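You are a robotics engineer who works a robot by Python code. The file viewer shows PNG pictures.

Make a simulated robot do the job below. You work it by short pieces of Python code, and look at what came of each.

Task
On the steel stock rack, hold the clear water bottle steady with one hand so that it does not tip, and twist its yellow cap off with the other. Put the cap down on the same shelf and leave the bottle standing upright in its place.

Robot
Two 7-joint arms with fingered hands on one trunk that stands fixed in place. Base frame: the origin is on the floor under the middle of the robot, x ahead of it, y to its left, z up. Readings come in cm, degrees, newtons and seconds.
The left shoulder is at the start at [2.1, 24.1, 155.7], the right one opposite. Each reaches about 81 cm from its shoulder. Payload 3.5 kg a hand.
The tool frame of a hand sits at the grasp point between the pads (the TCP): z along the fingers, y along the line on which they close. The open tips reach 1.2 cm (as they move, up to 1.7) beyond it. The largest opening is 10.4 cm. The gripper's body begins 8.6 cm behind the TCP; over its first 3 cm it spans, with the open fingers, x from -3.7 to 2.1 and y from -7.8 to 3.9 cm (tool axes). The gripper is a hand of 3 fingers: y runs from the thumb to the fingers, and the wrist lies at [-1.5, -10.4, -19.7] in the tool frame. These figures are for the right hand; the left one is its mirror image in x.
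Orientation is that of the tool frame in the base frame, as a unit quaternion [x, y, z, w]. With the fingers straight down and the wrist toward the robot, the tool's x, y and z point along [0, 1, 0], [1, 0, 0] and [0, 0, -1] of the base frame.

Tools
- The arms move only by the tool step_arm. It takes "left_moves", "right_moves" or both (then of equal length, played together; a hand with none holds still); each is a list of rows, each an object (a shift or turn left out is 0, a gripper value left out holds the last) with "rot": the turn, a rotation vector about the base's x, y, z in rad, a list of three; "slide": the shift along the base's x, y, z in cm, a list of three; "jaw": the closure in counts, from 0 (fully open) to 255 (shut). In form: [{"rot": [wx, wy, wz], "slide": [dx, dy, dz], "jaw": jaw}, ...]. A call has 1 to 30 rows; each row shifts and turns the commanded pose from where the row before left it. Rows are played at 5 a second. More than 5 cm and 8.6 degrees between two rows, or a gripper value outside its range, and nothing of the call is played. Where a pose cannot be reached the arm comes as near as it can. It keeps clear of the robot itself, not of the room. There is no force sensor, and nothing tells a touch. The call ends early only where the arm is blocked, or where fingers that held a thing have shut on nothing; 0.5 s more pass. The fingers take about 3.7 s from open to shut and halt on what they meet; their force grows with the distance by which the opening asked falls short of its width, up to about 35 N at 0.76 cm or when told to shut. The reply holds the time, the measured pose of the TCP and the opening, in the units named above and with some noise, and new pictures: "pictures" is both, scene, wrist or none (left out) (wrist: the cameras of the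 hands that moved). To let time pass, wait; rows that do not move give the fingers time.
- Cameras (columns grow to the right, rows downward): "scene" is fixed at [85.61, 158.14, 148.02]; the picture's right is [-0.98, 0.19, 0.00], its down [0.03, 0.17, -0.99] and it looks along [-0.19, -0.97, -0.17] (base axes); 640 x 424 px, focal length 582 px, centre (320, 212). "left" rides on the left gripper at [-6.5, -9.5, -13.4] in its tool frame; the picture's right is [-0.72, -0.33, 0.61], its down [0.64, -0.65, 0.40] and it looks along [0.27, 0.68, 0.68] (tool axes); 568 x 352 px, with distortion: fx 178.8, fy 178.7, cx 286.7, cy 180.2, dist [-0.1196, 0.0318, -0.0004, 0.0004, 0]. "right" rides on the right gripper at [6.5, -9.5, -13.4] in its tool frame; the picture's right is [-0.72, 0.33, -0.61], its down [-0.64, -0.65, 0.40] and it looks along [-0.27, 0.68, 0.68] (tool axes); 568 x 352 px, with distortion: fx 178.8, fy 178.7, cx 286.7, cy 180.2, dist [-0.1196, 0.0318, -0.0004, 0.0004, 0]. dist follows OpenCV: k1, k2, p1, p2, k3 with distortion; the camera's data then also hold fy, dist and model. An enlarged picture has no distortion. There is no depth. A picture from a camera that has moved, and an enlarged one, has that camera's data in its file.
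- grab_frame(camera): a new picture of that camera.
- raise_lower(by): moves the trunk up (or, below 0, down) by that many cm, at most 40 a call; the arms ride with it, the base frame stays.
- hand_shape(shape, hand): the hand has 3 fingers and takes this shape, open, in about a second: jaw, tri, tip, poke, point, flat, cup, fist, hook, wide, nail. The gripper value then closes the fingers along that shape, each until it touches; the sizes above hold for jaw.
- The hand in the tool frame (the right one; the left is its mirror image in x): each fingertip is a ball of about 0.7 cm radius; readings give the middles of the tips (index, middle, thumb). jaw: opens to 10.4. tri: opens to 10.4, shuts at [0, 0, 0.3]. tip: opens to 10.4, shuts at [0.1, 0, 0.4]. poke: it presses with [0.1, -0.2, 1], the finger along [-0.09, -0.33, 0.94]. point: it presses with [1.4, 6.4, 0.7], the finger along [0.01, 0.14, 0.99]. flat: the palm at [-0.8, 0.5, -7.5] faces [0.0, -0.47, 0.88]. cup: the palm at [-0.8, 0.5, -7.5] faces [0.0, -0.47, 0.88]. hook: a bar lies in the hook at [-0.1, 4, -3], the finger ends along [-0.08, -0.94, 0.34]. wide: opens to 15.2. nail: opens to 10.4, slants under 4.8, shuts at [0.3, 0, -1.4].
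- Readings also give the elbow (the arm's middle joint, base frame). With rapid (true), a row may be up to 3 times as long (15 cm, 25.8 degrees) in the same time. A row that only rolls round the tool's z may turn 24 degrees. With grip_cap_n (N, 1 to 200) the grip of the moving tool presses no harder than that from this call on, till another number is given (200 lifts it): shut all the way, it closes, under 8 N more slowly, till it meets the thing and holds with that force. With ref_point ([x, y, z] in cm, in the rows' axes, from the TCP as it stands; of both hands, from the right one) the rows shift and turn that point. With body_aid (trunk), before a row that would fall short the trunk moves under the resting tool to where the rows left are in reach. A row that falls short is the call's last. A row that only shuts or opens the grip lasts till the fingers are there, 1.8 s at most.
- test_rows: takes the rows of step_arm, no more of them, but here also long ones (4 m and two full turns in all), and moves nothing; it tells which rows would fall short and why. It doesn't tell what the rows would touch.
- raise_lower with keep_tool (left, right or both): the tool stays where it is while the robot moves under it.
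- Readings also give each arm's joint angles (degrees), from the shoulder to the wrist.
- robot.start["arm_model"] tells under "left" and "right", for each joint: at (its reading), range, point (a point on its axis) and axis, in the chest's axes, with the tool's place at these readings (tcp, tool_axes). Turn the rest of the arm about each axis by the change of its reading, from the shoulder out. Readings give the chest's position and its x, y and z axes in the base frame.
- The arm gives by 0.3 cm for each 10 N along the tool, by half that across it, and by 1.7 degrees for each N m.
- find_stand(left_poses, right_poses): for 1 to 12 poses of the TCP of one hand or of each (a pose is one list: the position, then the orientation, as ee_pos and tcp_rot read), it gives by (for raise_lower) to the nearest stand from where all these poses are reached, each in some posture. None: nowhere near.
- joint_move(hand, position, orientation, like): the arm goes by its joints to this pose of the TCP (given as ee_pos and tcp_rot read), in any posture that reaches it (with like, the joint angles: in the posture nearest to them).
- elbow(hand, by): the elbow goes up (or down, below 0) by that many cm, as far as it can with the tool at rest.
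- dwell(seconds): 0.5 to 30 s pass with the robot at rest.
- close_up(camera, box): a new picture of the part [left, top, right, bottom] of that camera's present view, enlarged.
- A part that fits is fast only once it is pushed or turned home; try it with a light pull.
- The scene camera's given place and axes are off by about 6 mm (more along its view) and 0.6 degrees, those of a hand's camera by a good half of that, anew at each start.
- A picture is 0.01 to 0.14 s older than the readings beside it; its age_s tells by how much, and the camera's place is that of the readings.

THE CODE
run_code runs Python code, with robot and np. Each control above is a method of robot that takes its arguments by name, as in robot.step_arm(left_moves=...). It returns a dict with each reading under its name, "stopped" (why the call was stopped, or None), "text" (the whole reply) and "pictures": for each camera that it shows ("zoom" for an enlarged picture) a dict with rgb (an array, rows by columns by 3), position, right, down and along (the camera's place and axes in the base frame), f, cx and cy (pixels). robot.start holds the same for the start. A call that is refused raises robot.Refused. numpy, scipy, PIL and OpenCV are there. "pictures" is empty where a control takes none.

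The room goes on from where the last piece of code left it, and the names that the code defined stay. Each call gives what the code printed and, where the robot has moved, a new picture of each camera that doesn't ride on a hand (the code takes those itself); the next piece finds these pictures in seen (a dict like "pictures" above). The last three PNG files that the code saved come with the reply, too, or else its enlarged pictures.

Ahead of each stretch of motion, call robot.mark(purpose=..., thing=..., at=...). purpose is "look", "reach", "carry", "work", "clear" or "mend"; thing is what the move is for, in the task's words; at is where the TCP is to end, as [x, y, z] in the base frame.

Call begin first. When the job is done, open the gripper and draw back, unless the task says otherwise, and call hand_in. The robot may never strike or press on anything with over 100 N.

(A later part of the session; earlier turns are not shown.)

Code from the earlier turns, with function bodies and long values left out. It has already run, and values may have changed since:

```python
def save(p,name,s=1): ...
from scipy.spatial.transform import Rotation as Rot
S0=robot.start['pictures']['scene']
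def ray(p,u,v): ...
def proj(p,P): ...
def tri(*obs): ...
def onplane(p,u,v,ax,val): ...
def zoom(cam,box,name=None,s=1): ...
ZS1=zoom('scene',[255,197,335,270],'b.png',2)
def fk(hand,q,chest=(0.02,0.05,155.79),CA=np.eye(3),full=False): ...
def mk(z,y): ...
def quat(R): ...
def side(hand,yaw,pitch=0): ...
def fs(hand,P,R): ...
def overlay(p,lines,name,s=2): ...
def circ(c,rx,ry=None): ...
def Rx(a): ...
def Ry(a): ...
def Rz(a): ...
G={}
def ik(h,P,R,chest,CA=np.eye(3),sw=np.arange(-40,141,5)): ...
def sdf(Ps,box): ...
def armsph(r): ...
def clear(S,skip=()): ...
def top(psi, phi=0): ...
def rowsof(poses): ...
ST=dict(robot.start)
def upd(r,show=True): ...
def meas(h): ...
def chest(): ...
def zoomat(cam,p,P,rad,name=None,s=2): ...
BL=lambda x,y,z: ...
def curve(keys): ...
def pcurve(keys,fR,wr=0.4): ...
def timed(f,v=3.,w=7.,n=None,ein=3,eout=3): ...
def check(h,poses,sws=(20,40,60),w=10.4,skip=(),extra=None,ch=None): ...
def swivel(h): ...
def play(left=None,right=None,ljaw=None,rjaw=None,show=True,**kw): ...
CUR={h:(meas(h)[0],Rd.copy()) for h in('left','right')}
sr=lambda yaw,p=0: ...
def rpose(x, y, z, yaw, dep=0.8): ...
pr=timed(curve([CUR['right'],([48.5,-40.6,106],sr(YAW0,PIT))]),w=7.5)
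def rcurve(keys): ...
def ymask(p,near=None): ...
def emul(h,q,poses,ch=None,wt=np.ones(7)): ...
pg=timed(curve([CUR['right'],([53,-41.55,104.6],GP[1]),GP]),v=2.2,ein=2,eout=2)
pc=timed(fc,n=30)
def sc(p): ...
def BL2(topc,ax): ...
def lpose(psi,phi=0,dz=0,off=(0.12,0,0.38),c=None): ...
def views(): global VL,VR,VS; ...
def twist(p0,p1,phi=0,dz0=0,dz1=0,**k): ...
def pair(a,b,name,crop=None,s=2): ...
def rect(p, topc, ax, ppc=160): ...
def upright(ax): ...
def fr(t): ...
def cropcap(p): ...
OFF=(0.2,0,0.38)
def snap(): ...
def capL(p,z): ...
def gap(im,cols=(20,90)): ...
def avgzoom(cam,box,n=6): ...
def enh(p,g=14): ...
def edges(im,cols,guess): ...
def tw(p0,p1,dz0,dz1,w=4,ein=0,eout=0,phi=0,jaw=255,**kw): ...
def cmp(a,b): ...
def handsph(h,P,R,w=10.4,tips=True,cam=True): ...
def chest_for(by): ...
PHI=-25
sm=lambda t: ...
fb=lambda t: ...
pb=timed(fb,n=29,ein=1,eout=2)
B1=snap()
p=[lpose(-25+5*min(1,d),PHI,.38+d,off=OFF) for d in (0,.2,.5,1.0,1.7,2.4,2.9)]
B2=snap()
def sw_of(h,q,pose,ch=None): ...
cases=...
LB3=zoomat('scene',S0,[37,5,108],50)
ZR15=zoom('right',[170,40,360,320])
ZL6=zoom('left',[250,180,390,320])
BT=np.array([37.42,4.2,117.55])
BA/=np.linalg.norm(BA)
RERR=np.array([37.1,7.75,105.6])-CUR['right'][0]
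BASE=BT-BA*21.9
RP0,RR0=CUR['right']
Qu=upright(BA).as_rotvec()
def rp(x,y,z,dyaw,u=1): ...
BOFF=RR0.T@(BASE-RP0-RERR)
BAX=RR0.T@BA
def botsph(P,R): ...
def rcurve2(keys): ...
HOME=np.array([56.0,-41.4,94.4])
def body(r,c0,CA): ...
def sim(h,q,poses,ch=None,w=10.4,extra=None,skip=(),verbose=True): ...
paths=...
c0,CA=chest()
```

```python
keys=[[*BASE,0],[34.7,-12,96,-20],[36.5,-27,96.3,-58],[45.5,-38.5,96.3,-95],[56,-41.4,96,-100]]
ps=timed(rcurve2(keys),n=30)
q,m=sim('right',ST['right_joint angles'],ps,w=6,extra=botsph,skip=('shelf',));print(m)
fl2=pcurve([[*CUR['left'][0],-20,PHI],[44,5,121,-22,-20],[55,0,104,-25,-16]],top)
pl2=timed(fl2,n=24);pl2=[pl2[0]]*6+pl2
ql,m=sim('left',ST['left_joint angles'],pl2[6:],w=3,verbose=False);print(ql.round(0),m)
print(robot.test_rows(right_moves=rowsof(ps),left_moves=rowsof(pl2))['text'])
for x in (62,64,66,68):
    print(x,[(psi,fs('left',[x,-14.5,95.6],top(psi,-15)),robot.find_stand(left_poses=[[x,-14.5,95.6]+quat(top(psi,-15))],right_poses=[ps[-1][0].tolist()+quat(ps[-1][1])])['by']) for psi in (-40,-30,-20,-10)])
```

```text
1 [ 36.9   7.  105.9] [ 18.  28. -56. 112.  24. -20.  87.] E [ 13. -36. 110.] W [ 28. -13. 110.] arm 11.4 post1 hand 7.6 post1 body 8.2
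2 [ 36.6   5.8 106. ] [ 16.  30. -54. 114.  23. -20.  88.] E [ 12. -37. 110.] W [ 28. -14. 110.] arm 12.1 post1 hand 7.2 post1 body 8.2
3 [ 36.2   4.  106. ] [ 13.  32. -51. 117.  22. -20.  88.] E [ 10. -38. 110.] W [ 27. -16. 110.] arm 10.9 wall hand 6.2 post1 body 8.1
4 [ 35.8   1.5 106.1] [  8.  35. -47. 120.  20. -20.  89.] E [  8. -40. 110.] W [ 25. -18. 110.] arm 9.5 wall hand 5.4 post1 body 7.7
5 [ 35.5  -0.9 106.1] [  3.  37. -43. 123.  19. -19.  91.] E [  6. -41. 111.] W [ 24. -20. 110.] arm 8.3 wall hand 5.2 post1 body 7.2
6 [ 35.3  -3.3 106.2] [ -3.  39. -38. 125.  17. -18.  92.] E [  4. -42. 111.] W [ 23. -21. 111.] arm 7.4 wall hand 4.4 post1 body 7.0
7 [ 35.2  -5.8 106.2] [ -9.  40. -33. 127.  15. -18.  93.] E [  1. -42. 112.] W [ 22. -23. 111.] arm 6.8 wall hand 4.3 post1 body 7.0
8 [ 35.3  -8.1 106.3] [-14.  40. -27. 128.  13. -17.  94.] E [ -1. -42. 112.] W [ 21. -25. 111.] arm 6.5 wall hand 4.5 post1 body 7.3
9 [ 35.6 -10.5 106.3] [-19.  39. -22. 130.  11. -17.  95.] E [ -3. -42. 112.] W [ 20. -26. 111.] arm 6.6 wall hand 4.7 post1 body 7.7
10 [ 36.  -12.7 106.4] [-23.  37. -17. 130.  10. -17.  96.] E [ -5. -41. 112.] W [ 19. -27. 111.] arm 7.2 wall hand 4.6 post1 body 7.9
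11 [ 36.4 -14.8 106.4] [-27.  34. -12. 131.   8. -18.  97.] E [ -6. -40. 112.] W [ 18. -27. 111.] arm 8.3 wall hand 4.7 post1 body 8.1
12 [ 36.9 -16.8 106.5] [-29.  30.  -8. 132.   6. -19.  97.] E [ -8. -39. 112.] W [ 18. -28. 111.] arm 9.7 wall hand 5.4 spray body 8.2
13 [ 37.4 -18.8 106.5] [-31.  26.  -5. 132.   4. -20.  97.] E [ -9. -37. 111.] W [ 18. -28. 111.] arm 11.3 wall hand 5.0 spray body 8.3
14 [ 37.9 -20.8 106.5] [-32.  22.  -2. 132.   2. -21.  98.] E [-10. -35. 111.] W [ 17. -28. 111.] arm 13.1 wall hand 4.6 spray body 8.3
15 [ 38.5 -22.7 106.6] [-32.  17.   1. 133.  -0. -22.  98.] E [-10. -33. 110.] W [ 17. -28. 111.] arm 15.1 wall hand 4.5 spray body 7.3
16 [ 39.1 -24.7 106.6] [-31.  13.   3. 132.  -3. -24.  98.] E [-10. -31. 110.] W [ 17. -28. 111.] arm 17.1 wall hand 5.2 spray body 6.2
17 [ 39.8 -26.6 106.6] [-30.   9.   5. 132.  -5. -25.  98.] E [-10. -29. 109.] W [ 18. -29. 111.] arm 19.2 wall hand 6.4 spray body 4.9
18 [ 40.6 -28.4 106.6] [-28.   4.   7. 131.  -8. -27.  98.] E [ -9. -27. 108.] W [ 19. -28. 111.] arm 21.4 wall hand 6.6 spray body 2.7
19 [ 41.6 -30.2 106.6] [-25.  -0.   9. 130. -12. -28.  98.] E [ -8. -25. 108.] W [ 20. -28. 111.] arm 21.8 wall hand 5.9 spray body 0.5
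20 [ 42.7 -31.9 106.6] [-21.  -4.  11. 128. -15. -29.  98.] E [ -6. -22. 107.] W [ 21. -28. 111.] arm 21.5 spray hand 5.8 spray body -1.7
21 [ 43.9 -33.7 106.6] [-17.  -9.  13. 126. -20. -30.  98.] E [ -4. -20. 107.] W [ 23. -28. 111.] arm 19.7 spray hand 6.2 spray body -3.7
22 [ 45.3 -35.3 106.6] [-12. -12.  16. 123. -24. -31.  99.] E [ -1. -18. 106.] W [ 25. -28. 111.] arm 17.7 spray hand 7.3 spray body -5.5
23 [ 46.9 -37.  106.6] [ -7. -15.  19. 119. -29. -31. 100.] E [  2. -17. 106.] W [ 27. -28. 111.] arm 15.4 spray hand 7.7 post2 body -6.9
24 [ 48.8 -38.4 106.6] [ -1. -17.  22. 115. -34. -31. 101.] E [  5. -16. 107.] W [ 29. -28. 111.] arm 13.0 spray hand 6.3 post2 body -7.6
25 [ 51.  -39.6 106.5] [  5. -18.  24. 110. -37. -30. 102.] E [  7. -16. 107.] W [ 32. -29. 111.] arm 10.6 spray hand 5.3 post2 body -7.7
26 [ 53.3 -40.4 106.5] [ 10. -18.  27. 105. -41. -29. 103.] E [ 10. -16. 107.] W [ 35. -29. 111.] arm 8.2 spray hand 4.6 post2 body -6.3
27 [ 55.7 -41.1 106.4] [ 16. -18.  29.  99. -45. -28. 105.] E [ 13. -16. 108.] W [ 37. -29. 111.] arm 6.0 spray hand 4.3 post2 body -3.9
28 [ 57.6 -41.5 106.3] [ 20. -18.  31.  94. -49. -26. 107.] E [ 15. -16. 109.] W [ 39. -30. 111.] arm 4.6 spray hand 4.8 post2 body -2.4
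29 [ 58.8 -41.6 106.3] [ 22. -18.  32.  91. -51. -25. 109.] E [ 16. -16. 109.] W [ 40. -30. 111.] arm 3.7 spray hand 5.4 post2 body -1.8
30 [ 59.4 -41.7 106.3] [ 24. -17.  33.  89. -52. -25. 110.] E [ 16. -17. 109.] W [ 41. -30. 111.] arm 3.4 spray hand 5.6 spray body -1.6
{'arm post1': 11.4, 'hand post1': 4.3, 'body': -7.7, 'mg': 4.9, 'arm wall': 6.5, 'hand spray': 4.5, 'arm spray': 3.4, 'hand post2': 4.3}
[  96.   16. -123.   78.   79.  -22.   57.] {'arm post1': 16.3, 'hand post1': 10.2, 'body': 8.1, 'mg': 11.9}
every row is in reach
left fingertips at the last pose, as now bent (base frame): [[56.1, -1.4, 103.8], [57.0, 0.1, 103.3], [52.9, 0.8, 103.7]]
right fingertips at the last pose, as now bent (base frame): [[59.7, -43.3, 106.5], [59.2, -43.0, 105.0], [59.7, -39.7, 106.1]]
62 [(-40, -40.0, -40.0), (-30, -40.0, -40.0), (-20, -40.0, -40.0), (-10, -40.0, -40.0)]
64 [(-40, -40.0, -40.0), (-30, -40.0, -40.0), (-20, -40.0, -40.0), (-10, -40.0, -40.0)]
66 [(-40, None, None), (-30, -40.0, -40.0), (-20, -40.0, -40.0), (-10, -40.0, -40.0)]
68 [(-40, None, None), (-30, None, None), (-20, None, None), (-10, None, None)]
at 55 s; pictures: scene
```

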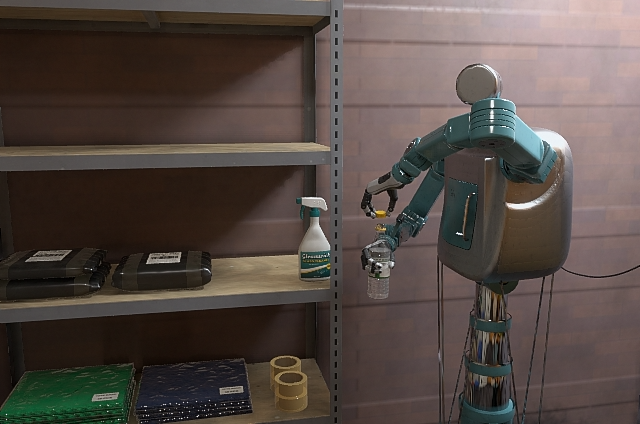

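```python
keys=[[*BASE,0],[34.7,-12,96,-20],[36.5,-27.5,96.3,-55],[45.5,-38.7,96.3,-90],[56,-41.4,96,-97]]
ps=timed(rcurve2(keys),n=30)
q,m=sim('right',ST['right_joint angles'],ps,w=6,extra=botsph,skip=('shelf',),verbose=False);print(q.round(0),m)
def simtrunk(h,q,pose,b0,b1,w=6,skip=()):
    for by in np.linspace(b0,b1,21)[1:]:
        q,m=sim(h,q,[pose,pose],ch=chest_for(by),w=w,skip=skip,verbose=False)
        if round(by)%10==0:
            E=fk(h,q,*chest_for(by),True)[2][3];print(h,by,q.round(0),E.round(0),m)
    return q
for sw in (-15,10):
    q=[r for r in ik('right',*ps[-1],*chest(),sw=[sw]) if r['fl']==1][0]['q']
    qr=simtrunk('right',q,ps[-1],-20,-60,skip=('shelf',))
    P,R=ps[-1];P=P-[0,0,1.6]
    back=timed(curve([(P,R),(P+[-8,1,3],R),(P+[-13,2,9],R)]),v=3,ein=0,eout=0)
    sim('right',qr,back,ch=chest_for(-60))
ql2=simtrunk('left',ql,pl2[-1],-20,-60,w=3)
for x,psi,phi in ((64,-25,-15),(65,-25,-15),(65,-20,-20),(66,-25,-20)):
    pp=timed(curve([pl2[-1],([63,-11,98.5],top(psi,phi)),([x,-15,95.6],top(psi,phi))]))
    q,m=sim('left',ql2,pp,ch=chest_for(-60),w=5,skip=('shelf',),verbose=False);print(x,psi,phi,q.round(0),m)
```

```text
[ 21. -13.  28.  90. -45. -27. 107.] {'arm post1': 11.4, 'hand post1': 4.3, 'body': -4.8, 'mg': 9.6, 'arm wall': 6.5, 'hand spray': 4.5, 'arm spray': 4.3, 'hand post2': 4.3}
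right -30.0 [ 22.  -1.  13. 104. -36. -52. 108.] [ 16. -24.  98.] {'arm spray': 4.3, 'hand post2': 5.4, 'body': 2.9, 'mg': 22.2}
right -40.0 [ 33.   1.  12. 110. -31. -67.  98.] [ 21. -25.  91.] {'arm spray': 4.3, 'hand post2': 5.4, 'body': 3.8, 'mg': 24.3}
right -50.0 [ 49.   3.  11. 116. -30. -84.  88.] [ 28. -26.  86.] {'arm spray': 4.4, 'hand post2': 5.4, 'body': 5.3, 'mg': 26.4}
right -60.0 [  77.    8.   10.  126.  -29. -106.   76.] [ 40. -29.  83.] {'arm shelf': 0.4, 'hand post2': 5.4, 'body': 7.5, 'mg': 8.5}
1 [ 56.7 -41.2 105.2] [  75.    8.   10.  132.  -29. -110.   74.] E [ 40. -29.  82.] W [ 38. -30. 110.] arm 1.6 shelf hand 3.3 post2 body 7.5
2 [ 54.2 -40.9 106.2] [  78.    9.   10.  136.  -30. -116.   70.] E [ 40. -29.  83.] W [ 35. -30. 111.] arm 1.6 shelf hand 2.7 post2 body 7.8
3 [ 51.7 -40.6 107.5] [  82.   10.    9.  139.  -31. -123.   67.] E [ 41. -30.  85.] W [ 33. -30. 112.] arm 0.7 shelf hand 3.0 post2 body 8.1
4 [ 49.6 -40.2 109.2] [  88.   12.    8.  140.  -33. -129.   64.] E [ 42. -31.  88.] W [ 31. -29. 114.] arm -1.8 shelf hand 3.4 post2 body 8.5
5 [ 47.8 -39.9 111.3] [  94.   14.    6.  139.  -35. -134.   61.] E [ 42. -32.  91.] W [ 29. -29. 116.] arm -2.9 shelf hand 3.7 post2 body 8.7
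6 [ 46.4 -39.5 113.7] [ 101.   16.    4.  137.  -36. -138.   58.] E [ 42. -32.  95.] W [ 27. -29. 118.] arm -2.9 shelf hand 4.0 post2 body 8.8
right -30.0 [ 20.  16.  -1. 104. -33. -62. 126.] [ 15. -32.  99.] {'arm spray': 4.5, 'hand post2': 5.4, 'body': 6.9, 'mg': 39.0}
right -40.0 [ 31.  18.  -1. 110. -25. -76. 114.] [ 20. -33.  92.] {'arm spray': 4.3, 'hand post2': 5.4, 'body': 7.6, 'mg': 33.7}
right -50.0 [ 48.  20.  -0. 116. -21. -91. 104.] [ 27. -34.  86.] {'arm spray': 4.3, 'hand post2': 5.4, 'body': 8.6, 'mg': 23.8}
right -60.0 [  76.   23.    1.  126.  -17. -113.   92.] [ 38. -36.  83.] {'arm shelf': 1.6, 'hand post2': 5.4, 'body': 10.3, 'mg': 2.0}
1 [ 56.7 -41.2 105.2] [  73.   24.    2.  132.  -16. -117.   91.] E [ 38. -36.  82.] W [ 38. -30. 110.] arm 3.1 shelf hand 3.3 post2 body 10.4
2 [ 54.2 -40.9 106.2] [  76.   25.    3.  136.  -16. -123.   88.] E [ 38. -37.  84.] W [ 35. -30. 111.] arm 3.4 shelf hand 2.7 post2 body 10.6
3 [ 51.7 -40.6 107.5] [  81.   26.    2.  139.  -16. -129.   86.] E [ 39. -37.  86.] W [ 33. -30. 112.] arm 2.2 shelf hand 3.0 post2 body 10.9
4 [ 49.6 -40.2 109.2] [  86.   27.    1.  140.  -15. -136.   83.] E [ 39. -38.  88.] W [ 31. -29. 114.] arm 0.1 shelf hand 3.4 post2 body 11.1
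5 [ 47.8 -39.9 111.3] [  94.   28.   -1.  139.  -15. -141.   81.] E [ 40. -38.  92.] W [ 29. -29. 116.] arm -0.9 shelf hand 3.7 post2 body 11.2
6 [ 46.4 -39.5 113.7] [ 101.   29.   -3.  137.  -15. -145.   79.] E [ 40. -39.  95.] W [ 27. -29. 118.] arm -1.0 shelf hand 4.0 post2 body 11.1
left -30.0 [ 106.   19. -118.   84.   91.  -31.   49.] [ 32.  32. 132.] {'arm post1': 16.1, 'hand post1': 10.2, 'body': 8.5, 'mg': 29.1}
left -40.0 [ 115.   21. -111.   82.  102.  -42.   42.] [ 31.  32. 126.] {'arm post1': 15.9, 'hand post1': 10.2, 'body': 8.5, 'mg': 36.1}
left -50.0 [ 127.   21. -104.   81.  109.  -54.   40.] [ 31.  32. 120.] {'arm post1': 15.9, 'hand post1': 10.2, 'body': 8.3, 'mg': 42.8}
left -60.0 [149.  24. -95.  86. 113. -66.  47.] [ 35.  34. 114.] {'arm post1': 16.0, 'hand post1': 10.2, 'body': 9.2, 'mg': 20.6}
64 -25 -15 [135.  -9. -99.  45. 110. -60.  37.] {'arm post1': 4.0, 'hand post1': 1.2, 'body': 1.4, 'mg': 13.5}
65 -25 -15 [134. -12. -98.  40. 111. -62.  33.] {'arm post1': 4.9, 'hand post1': 1.3, 'body': 0.8, 'mg': 11.3}
65 -20 -20 [134.  -8. -99.  46. 110. -58.  43.] {'arm post1': 5.1, 'hand post1': 1.8, 'body': 1.7, 'mg': 14.8}
66 -25 -20 [131. -11. -96.  36. 113. -61.  30.] {'arm post1': 7.0, 'hand post1': 2.4, 'body': 0.9, 'mg': 11.5, 'hand sprayn': 4.5}
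at 55 s; pictures: none, as the robot has not moved
```

```python
fl2=pcurve([[*CUR['left'][0],-20,PHI],[45,5.5,121,-22,-22],[57,3,104,-25,-18]],top)
pl2=timed(fl2,n=24);pl2=[pl2[0]]*6+pl2
ql,m=sim('left',ST['left_joint angles'],pl2[6:],w=3,verbose=False);print(ql.round(0),m)
def dmin(A,B): return round(float((np.linalg.norm(A[:,None,:3]-B[None,:,:3],axis=2)-A[:,3:]-B[None,:,3]).min()),1)
print([dmin(handsph('left',*a,3),np.r_[handsph('right',*b,6),botsph(*b)[:-1]]) for a,b in zip(pl2,ps)])
t=robot.test_rows(right_moves=rowsof(ps),left_moves=rowsof(pl2))['text'];assert 'every row' in t,t
robot.mark(purpose='carry',thing='clear water bottle',at=rp(*HOME,-97)[0].round(1).tolist())
r=play(left=pl2,right=ps,ljaw=255,rjaw=255)
ZS10=zoom('scene',[255,197,335,270],'a.png',2);ZR16=zoom('right',[170,40,360,320],'b.png',2)
B3=zoom('left',[265,185,335,245]);pair(B2[0],B3,'c.png',(100,468))
```

```text
[  93.   20. -119.   73.   93.  -22.   37.] {'arm post1': 19.4, 'hand post1': 12.6, 'body': 8.9, 'mg': 12.0}
[6.2, 6.2, 6.4, 7.0, 8.0, 9.2, 10.7, 12.5, 14.6, 16.9, 19.4, 21.8, 24.1, 26.2, 28.0, 29.3, 30.5, 31.5, 32.4, 33.2, 34.0, 34.7, 35.4, 34.8, 34.3, 33.9, 33.5, 33.2, 33.0, 32.9, 32.8]
time_s: 61.4
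left_ee_pos: [56.95, 3.17, 104.01]
left_tcp_rot: [0.833, 0.53, -0.131, 0.088]
left_width: 2.46
left_shape: jaw
left_fingertips: [[-0.73, 1.71, 0.43], [1.11, 1.93, 0.38], [-0.07, -2.11, 0.31]]
left_joint angles: [92.3, 20.2, -118.2, 73.4, 92.2, -22.4, 37.4]
left_elbow: [32.48, 31.89, 134.36]
right_ee_pos: [59.53, -41.48, 106.15]
right_tcp_rot: [0.799, -0.026, 0.6, -0.01]
right_width: 3.14
right_shape: jaw
right_fingertips: [[0.61, 1.62, 0.13], [-1.02, 1.53, 0.07], [-0.01, -1.85, 0.01]]
right_joint angles: [14.9, 11.1, 0.4, 89.7, -45.0, -47.0, 139.0]
right_elbow: [12.58, -30.04, 107.33]
left joints allow a turn about the tool's z of: [0.0, 0.0]
right joints allow a turn about the tool's z of: [210.0, -230.0]
trunk travel left (down, up): [-45.1, 30.3]
chest position: [1.41, 0.03, 135.8]
chest axes: [[0.9993, 0.0, -0.0386], [0.0, 1.0, 0.0001], [0.0386, -0.0001, 0.9993]]
left err [-0.05  0.17  0.01] [-0.3 -0.3  0. ] swivel (117, 1, (19.641926160382877, 'post1'))
right err [ 0.09  0.06 -0.12] [0.1 0.3 0. ] swivel (7, 1, (4.622469411588523, 'spray'))
at 61 s; pictures: scene, a.png, b.png, c.png
```

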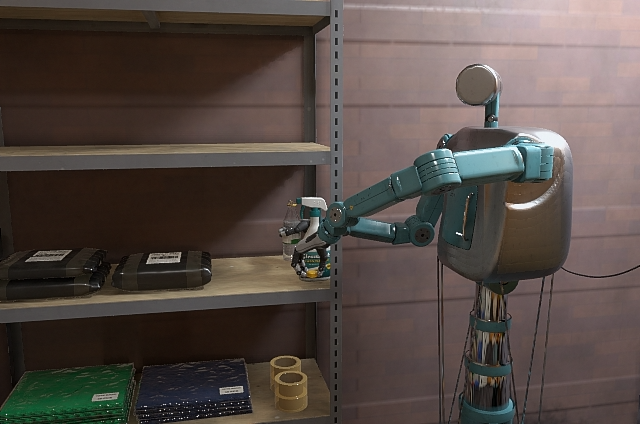

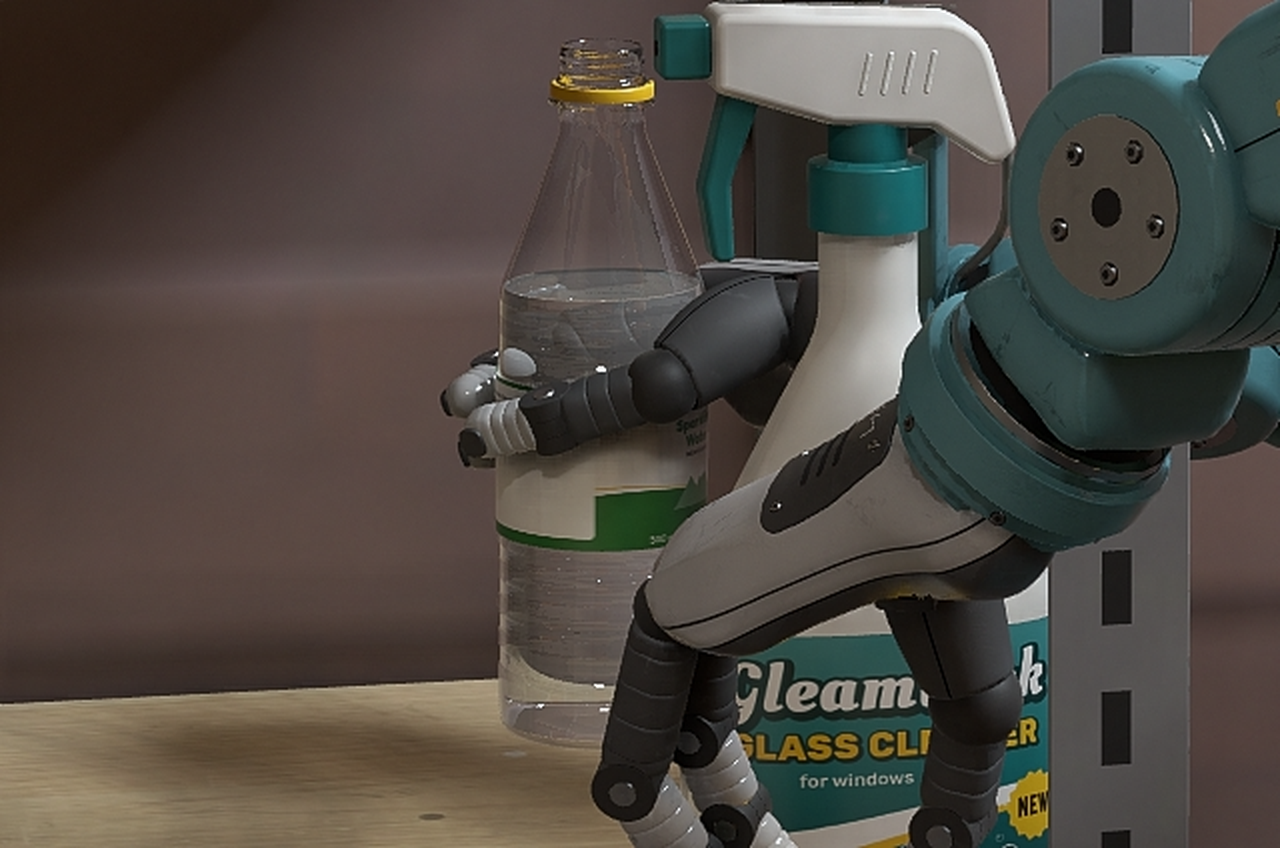

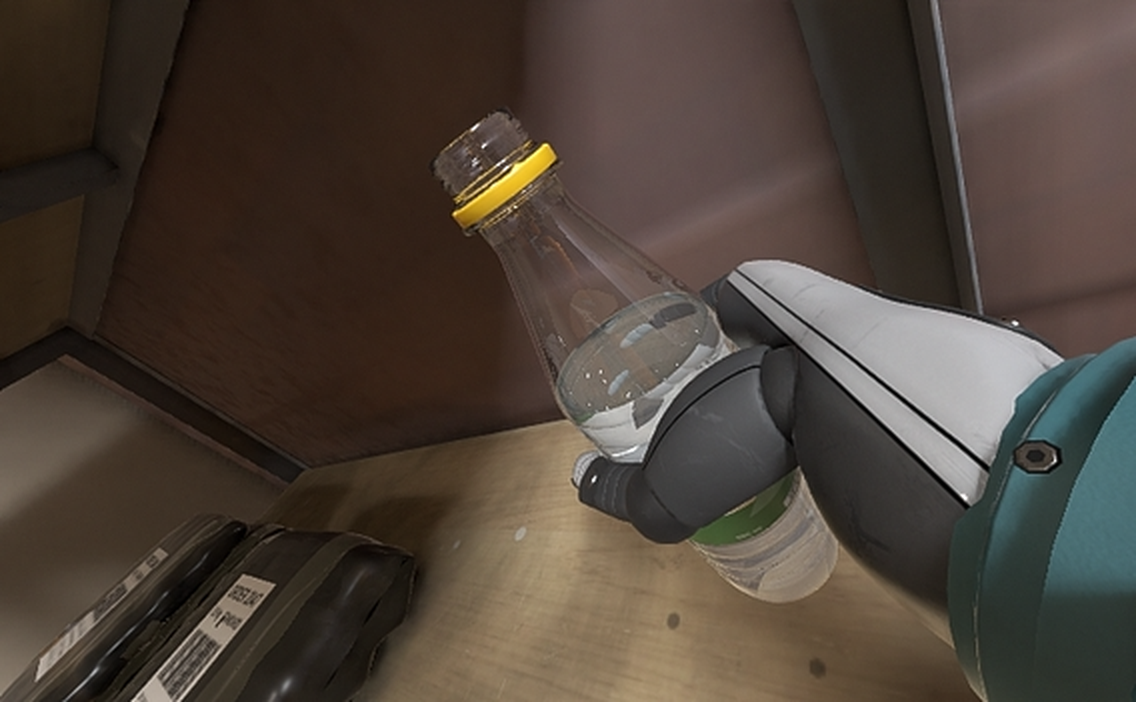

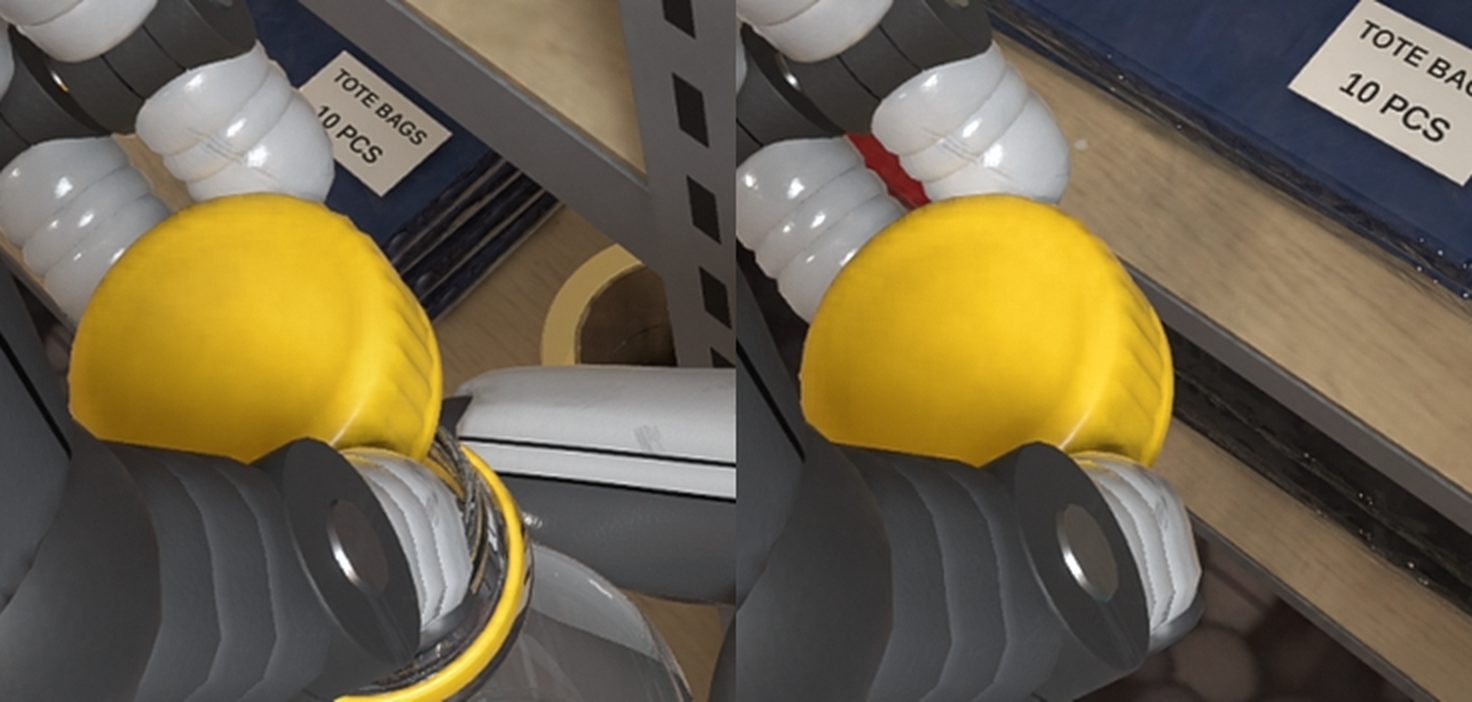

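```python
P,R=CUR['right']
p=[(P+np.array([0.2,-0.05,-1.58])*t,R) for t in (0,.3,.6,.82,.94,1)]
r=play(right=p,rjaw=255,show=False);print(ST['right_ee_pos'],ST['right_fingertips'])
ZS11=zoom('scene',[255,197,335,270]);pair(ZS1,ZS11,'a.png',(180,420),3);ZR17=zoom('right',[170,40,360,320],'b.png',2)
```

```text
right err [ 0.13  0.19 -0.09] [0.3 0.6 0.4] swivel (9, 1, (4.423017138367677, 'spray'))
[59.77, -41.4, 104.6] [[0.61, 1.62, 0.13], [-1.02, 1.53, 0.07], [-0.01, -1.85, 0.01]]
at 63 s; pictures: scene, a.png, b.png
```

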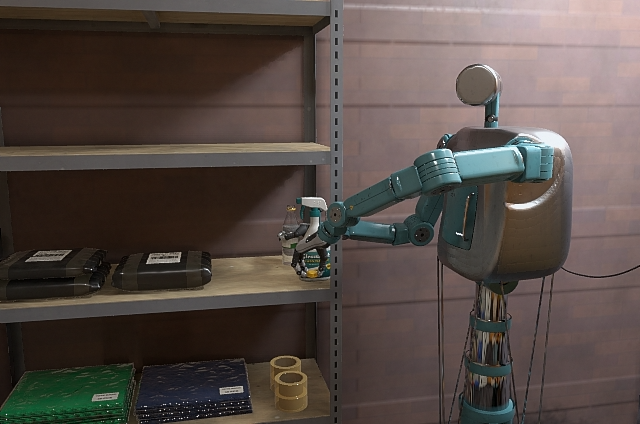

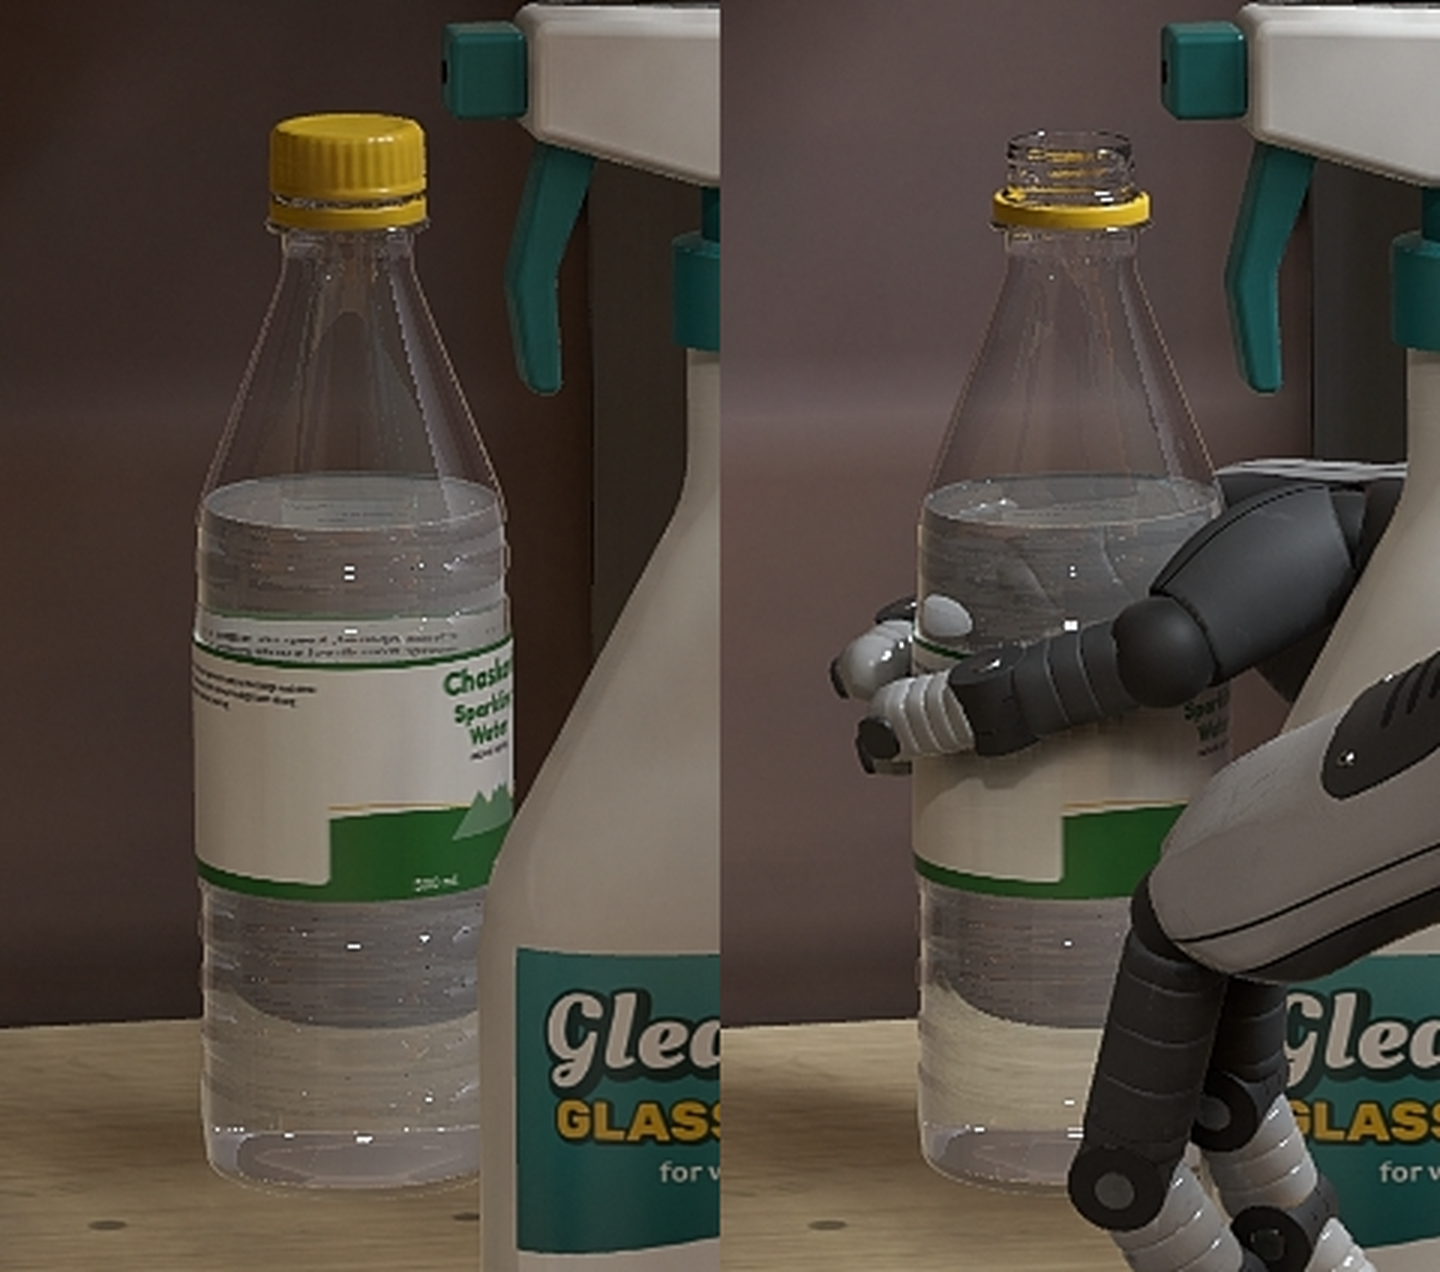

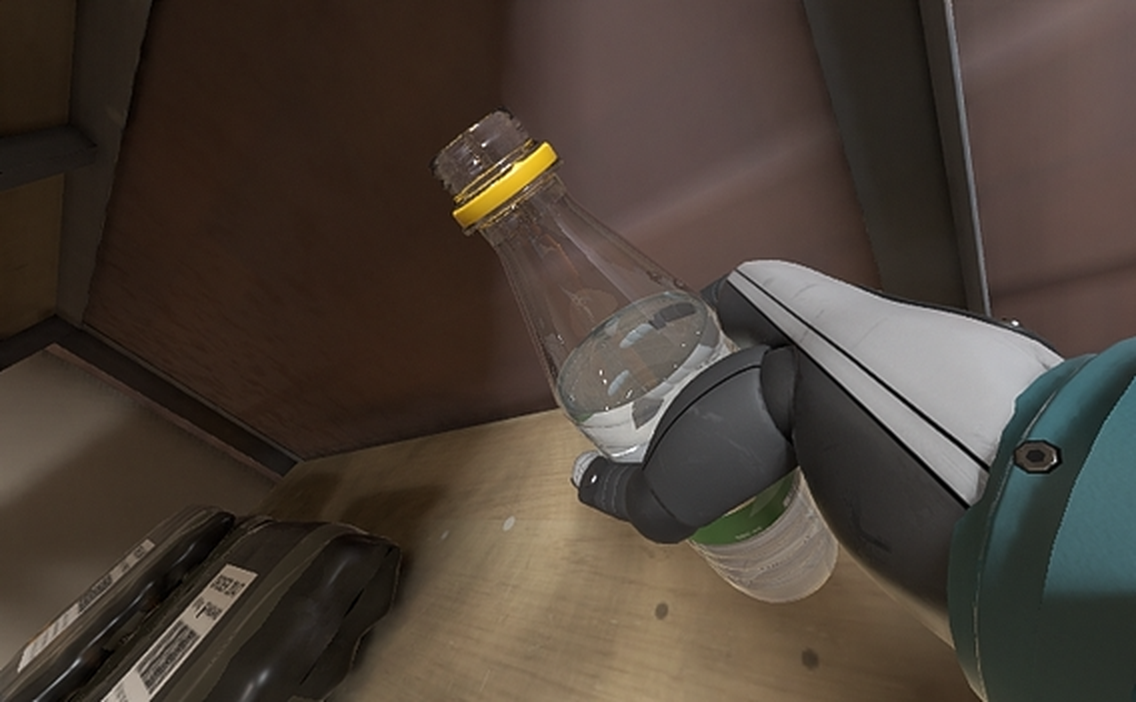

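```python
P,R=CUR['right']
END=([38,-35,102],sr(0,30))
back=timed(curve([(P,R),(P+[-6.5,0.5,0],R),([45,-38,104],sr(-2,22)),END]),v=3,ein=2,eout=2)
q,m=sim('right',ST['right_joint angles'],back);print(m)
bot=np.array([[56.1,-41.35,z,3.25] for z in np.arange(97,110,1.)])
print([dmin(handsph('right',*b),bot) for b in back])
for by in np.linspace(-20,-62,15):
    pose=(np.array(END[0])+[0,0,by+20],END[1]);q,m=sim('right',q,[pose,pose],ch=chest_for(by),verbose=False)
    if round(by)%2==0: print(by,q.round(0),m)
t=robot.test_rows(right_moves=rowsof(back))['text'];print(t)
robot.mark(purpose='clear',thing='clear water bottle',at=END[0])
r=play(right=[(P,R)]*3,rjaw=0,show=False);print(ST['right_width'])
ZS11=zoom('scene',[255,197,335,270]);pair(ZS1,ZS11,'a.png',(180,420),2);ZR17=zoom('right',[170,40,360,320],'b.png',2)
```

```text
1 [ 58.7 -41.6 104.7] [ 13.  12.  -1.  89. -47. -46. 143.] E [ 12. -30. 107.] W [ 40. -31. 109.] arm 5.2 spray hand 4.4 post2 body 5.9
2 [ 56.7 -41.5 104.7] [  9.  12.  -0.  94. -46. -47. 143.] E [ 10. -31. 107.] W [ 38. -31. 109.] arm 6.6 spray hand 3.1 post2 body 6.0
3 [ 53.8 -41.2 104.7] [  3.  13.   0. 100. -46. -48. 142.] E [  7. -31. 106.] W [ 35. -30. 109.] arm 9.0 spray hand 2.4 post2 body 6.1
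4 [ 51.  -40.6 104.6] [ -2.  12.   1. 106. -46. -50. 141.] E [  4. -31. 106.] W [ 32. -30. 109.] arm 11.2 spray hand 3.0 post2 body 6.0
5 [ 48.3 -39.5 104.4] [ -6.  12.  -0. 112. -47. -53. 139.] E [  2. -30. 106.] W [ 30. -28. 110.] arm 13.3 spray hand 4.1 post2 body 5.8
6 [ 45.7 -38.3 104.1] [-11.  11.  -1. 117. -48. -56. 137.] E [ -0. -30. 106.] W [ 27. -27. 110.] arm 15.5 spray hand 5.3 post2 body 5.6
7 [ 43.1 -37.2 103.6] [-15.  11.  -2. 122. -48. -58. 134.] E [ -3. -29. 107.] W [ 25. -26. 110.] arm 17.8 spray hand 6.9 post2 body 5.5
8 [ 40.5 -36.1 102.9] [-20.  10.  -3. 126. -47. -60. 133.] E [ -5. -29. 107.] W [ 22. -25. 111.] arm 18.9 wall hand 7.8 spray body 5.3
9 [ 38.8 -35.4 102.3] [-23.  10.  -4. 128. -47. -61. 132.] E [ -7. -29. 108.] W [ 21. -25. 111.] arm 19.1 wall hand 8.5 spray body 5.2
10 [ 38. -35. 102.] [-24.  10.  -4. 129. -48. -61. 131.] E [ -7. -29. 108.] W [ 20. -25. 111.] arm 19.1 wall hand 9.0 spray body 5.1
{'arm spray': 5.2, 'hand post2': 2.4, 'body': 5.1, 'mg': 15.0, 'arm wall': 18.9, 'hand spray': 7.8}
[0.0, 0.6, 1.2, 2.1, 3.1, 4.6, 6.5, 8.8, 11.2, 12.8, 13.5]
-20.0 [-24.  10.  -5. 129. -48. -61. 131.] {'arm wall': 19.1, 'hand spray': 9.0, 'body': 5.0, 'mg': 15.0}
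-26.0 [-24.  10.  -5. 129. -48. -61. 131.] {'arm wall': 19.1, 'hand shelf': 6.1, 'body': 5.0, 'mg': 15.0}
-32.0 [-24.  10.  -5. 129. -48. -61. 131.] {'arm wall': 19.1, 'hand shelf': 5.7, 'body': 5.0, 'mg': 15.0}
-38.0 [-24.  10.  -5. 129. -48. -61. 131.] {'arm wall': 19.1, 'hand shelf': 7.8, 'body': 5.0, 'mg': 15.0}
-44.0 [-24.  10.  -5. 129. -48. -61. 131.] {'arm wall': 19.1, 'hand post2': 11.0, 'body': 5.0, 'mg': 15.0}
-50.0 [-26.  10.  -4. 132. -49. -60. 133.] {'arm wall': 19.2, 'hand post2': 11.0, 'body': 5.0, 'mg': 12.2}
-56.0 [-29.   9.  -3. 136. -54. -56. 138.] {'arm wall': 19.4, 'hand post2': 11.0, 'body': 4.7, 'mg': 7.8}
-62.0 [-32.   8.  -3. 139. -60. -51. 146.] {'arm wall': 20.0, 'hand post2': 11.0, 'body': 4.1, 'mg': 4.9}
every row is in reach
right fingertips at the last pose, as now bent (base frame): [[38.5, -36.5, 102.3], [37.7, -36.4, 100.9], [38.1, -33.0, 101.8]]
right err [ 0.13  0.16 -0.11] [0.3 0.7 0.4] swivel (9, 1, (4.4361767444818225, 'spray'))
10.35
at 65 s; pictures: scene, a.png, b.png
```

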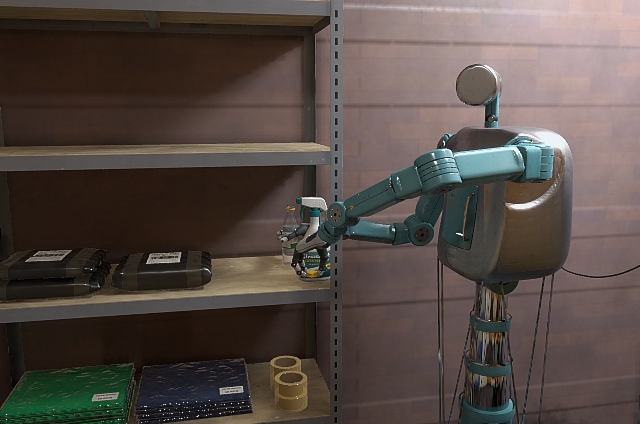

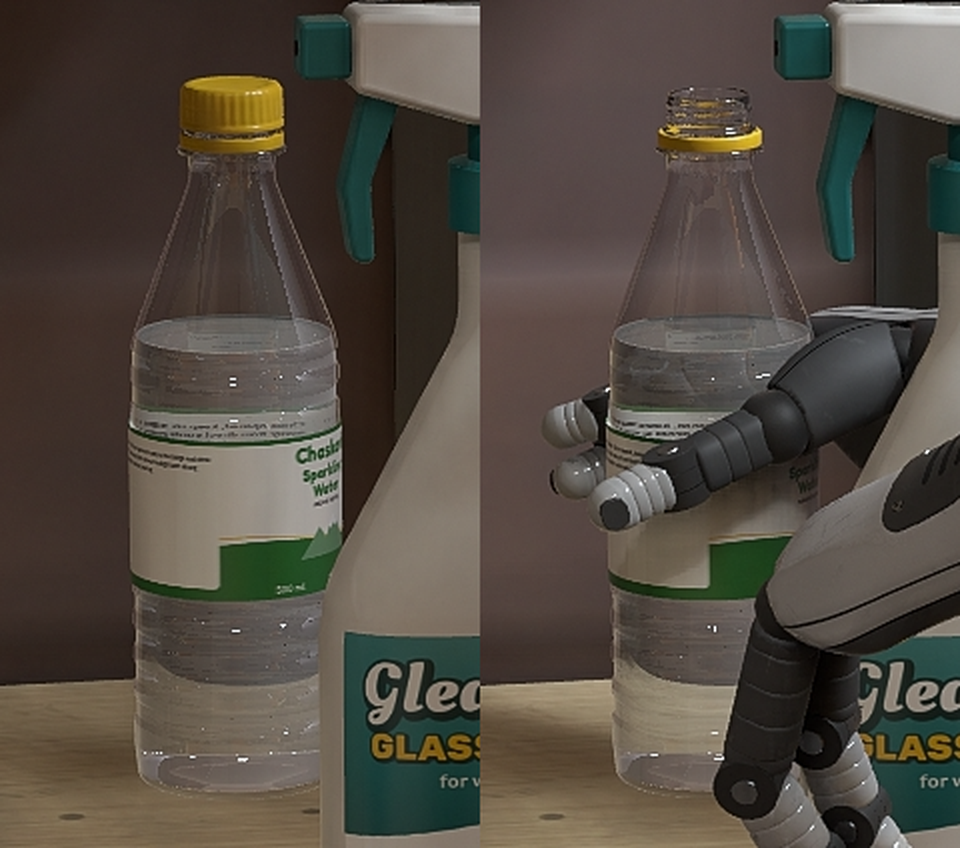

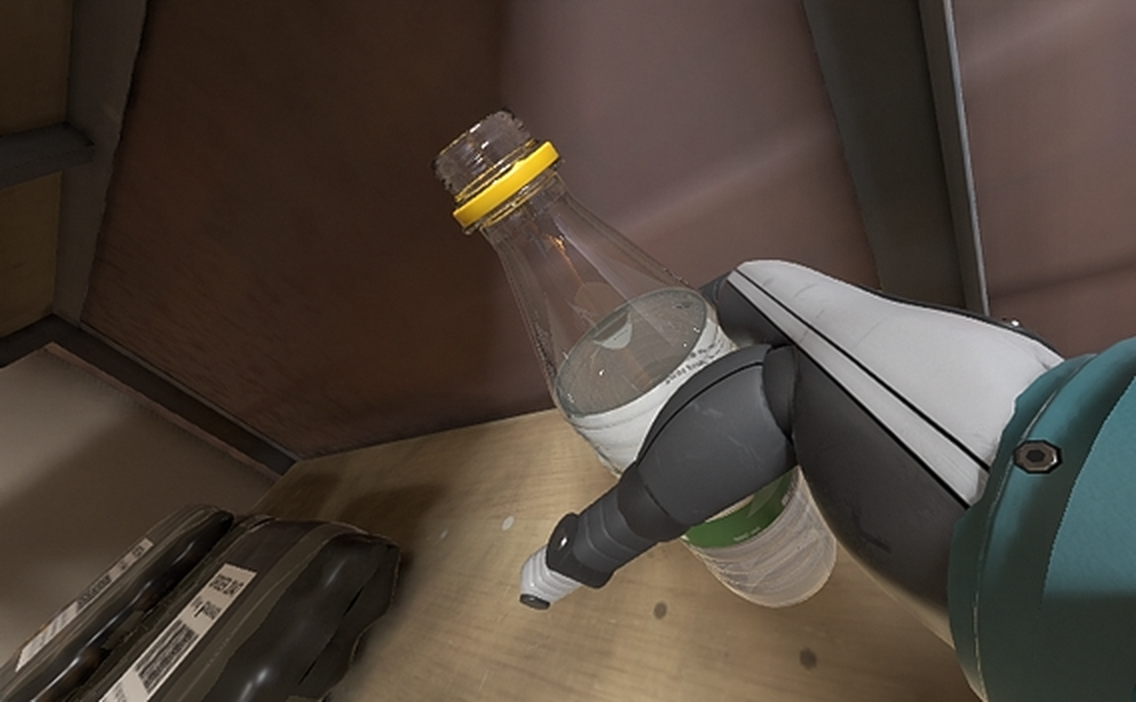

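```python
r=play(right=back,rjaw=0)
L3=robot.grab_frame(camera='left')['pictures']['left']
lines=[np.linspace([100,-10.4,94.4],[49,-10.4,94.4],20),np.linspace([49.1,-10,94.4],[49.1,-10,125],20),circ((65,-15,94.4),1.6)]
overlay(L3,lines,'a.png')
ZS12=zoomat('scene',S0,[57,3,104],22,'b.png')
R5=robot.grab_frame(camera='right')['pictures']['right'];overlay(R5,lines,'c.png')
```

```text
time_s: 67.1
left_ee_pos: [56.91, 3.16, 104.0]
left_tcp_rot: [0.833, 0.53, -0.131, 0.088]
left_width: 2.45
left_shape: jaw
left_fingertips: [[-0.62, 1.77, 0.41], [1.11, 1.93, 0.38], [0.03, -2.07, 0.29]]
left_joint angles: [92.4, 20.2, -118.2, 73.5, 92.0, -22.4, 37.6]
left_elbow: [32.48, 31.89, 134.36]
right_ee_pos: [38.11, -34.78, 101.86]
right_tcp_rot: [0.869, 0.001, 0.494, -0.002]
right_width: 10.35
right_shape: jaw
right_fingertips: [[0.6, 5.82, 0.38], [-1.05, 5.9, 0.4], [0.05, -5.99, 0.17]]
right_joint angles: [-23.5, 13.7, -7.0, 129.1, -46.8, -64.7, 133.6]
right_elbow: [-6.63, -30.9, 107.79]
right joints allow a turn about the tool's z of: [50.0, -310.0]
trunk travel left (down, up): [-45.1, 30.3]
chest position: [1.39, 0.02, 135.77]
chest axes: [[0.9993, 0.0, -0.0385], [0.0, 1.0, 0.0002], [0.0385, -0.0002, 0.9993]]
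right err [ 0.11  0.22 -0.14] [0.1 0.8 0.2] swivel (15, 1, (17.50615536041586, 'wall'))
at 67 s; pictures: scene, a.png, b.png, c.png
```

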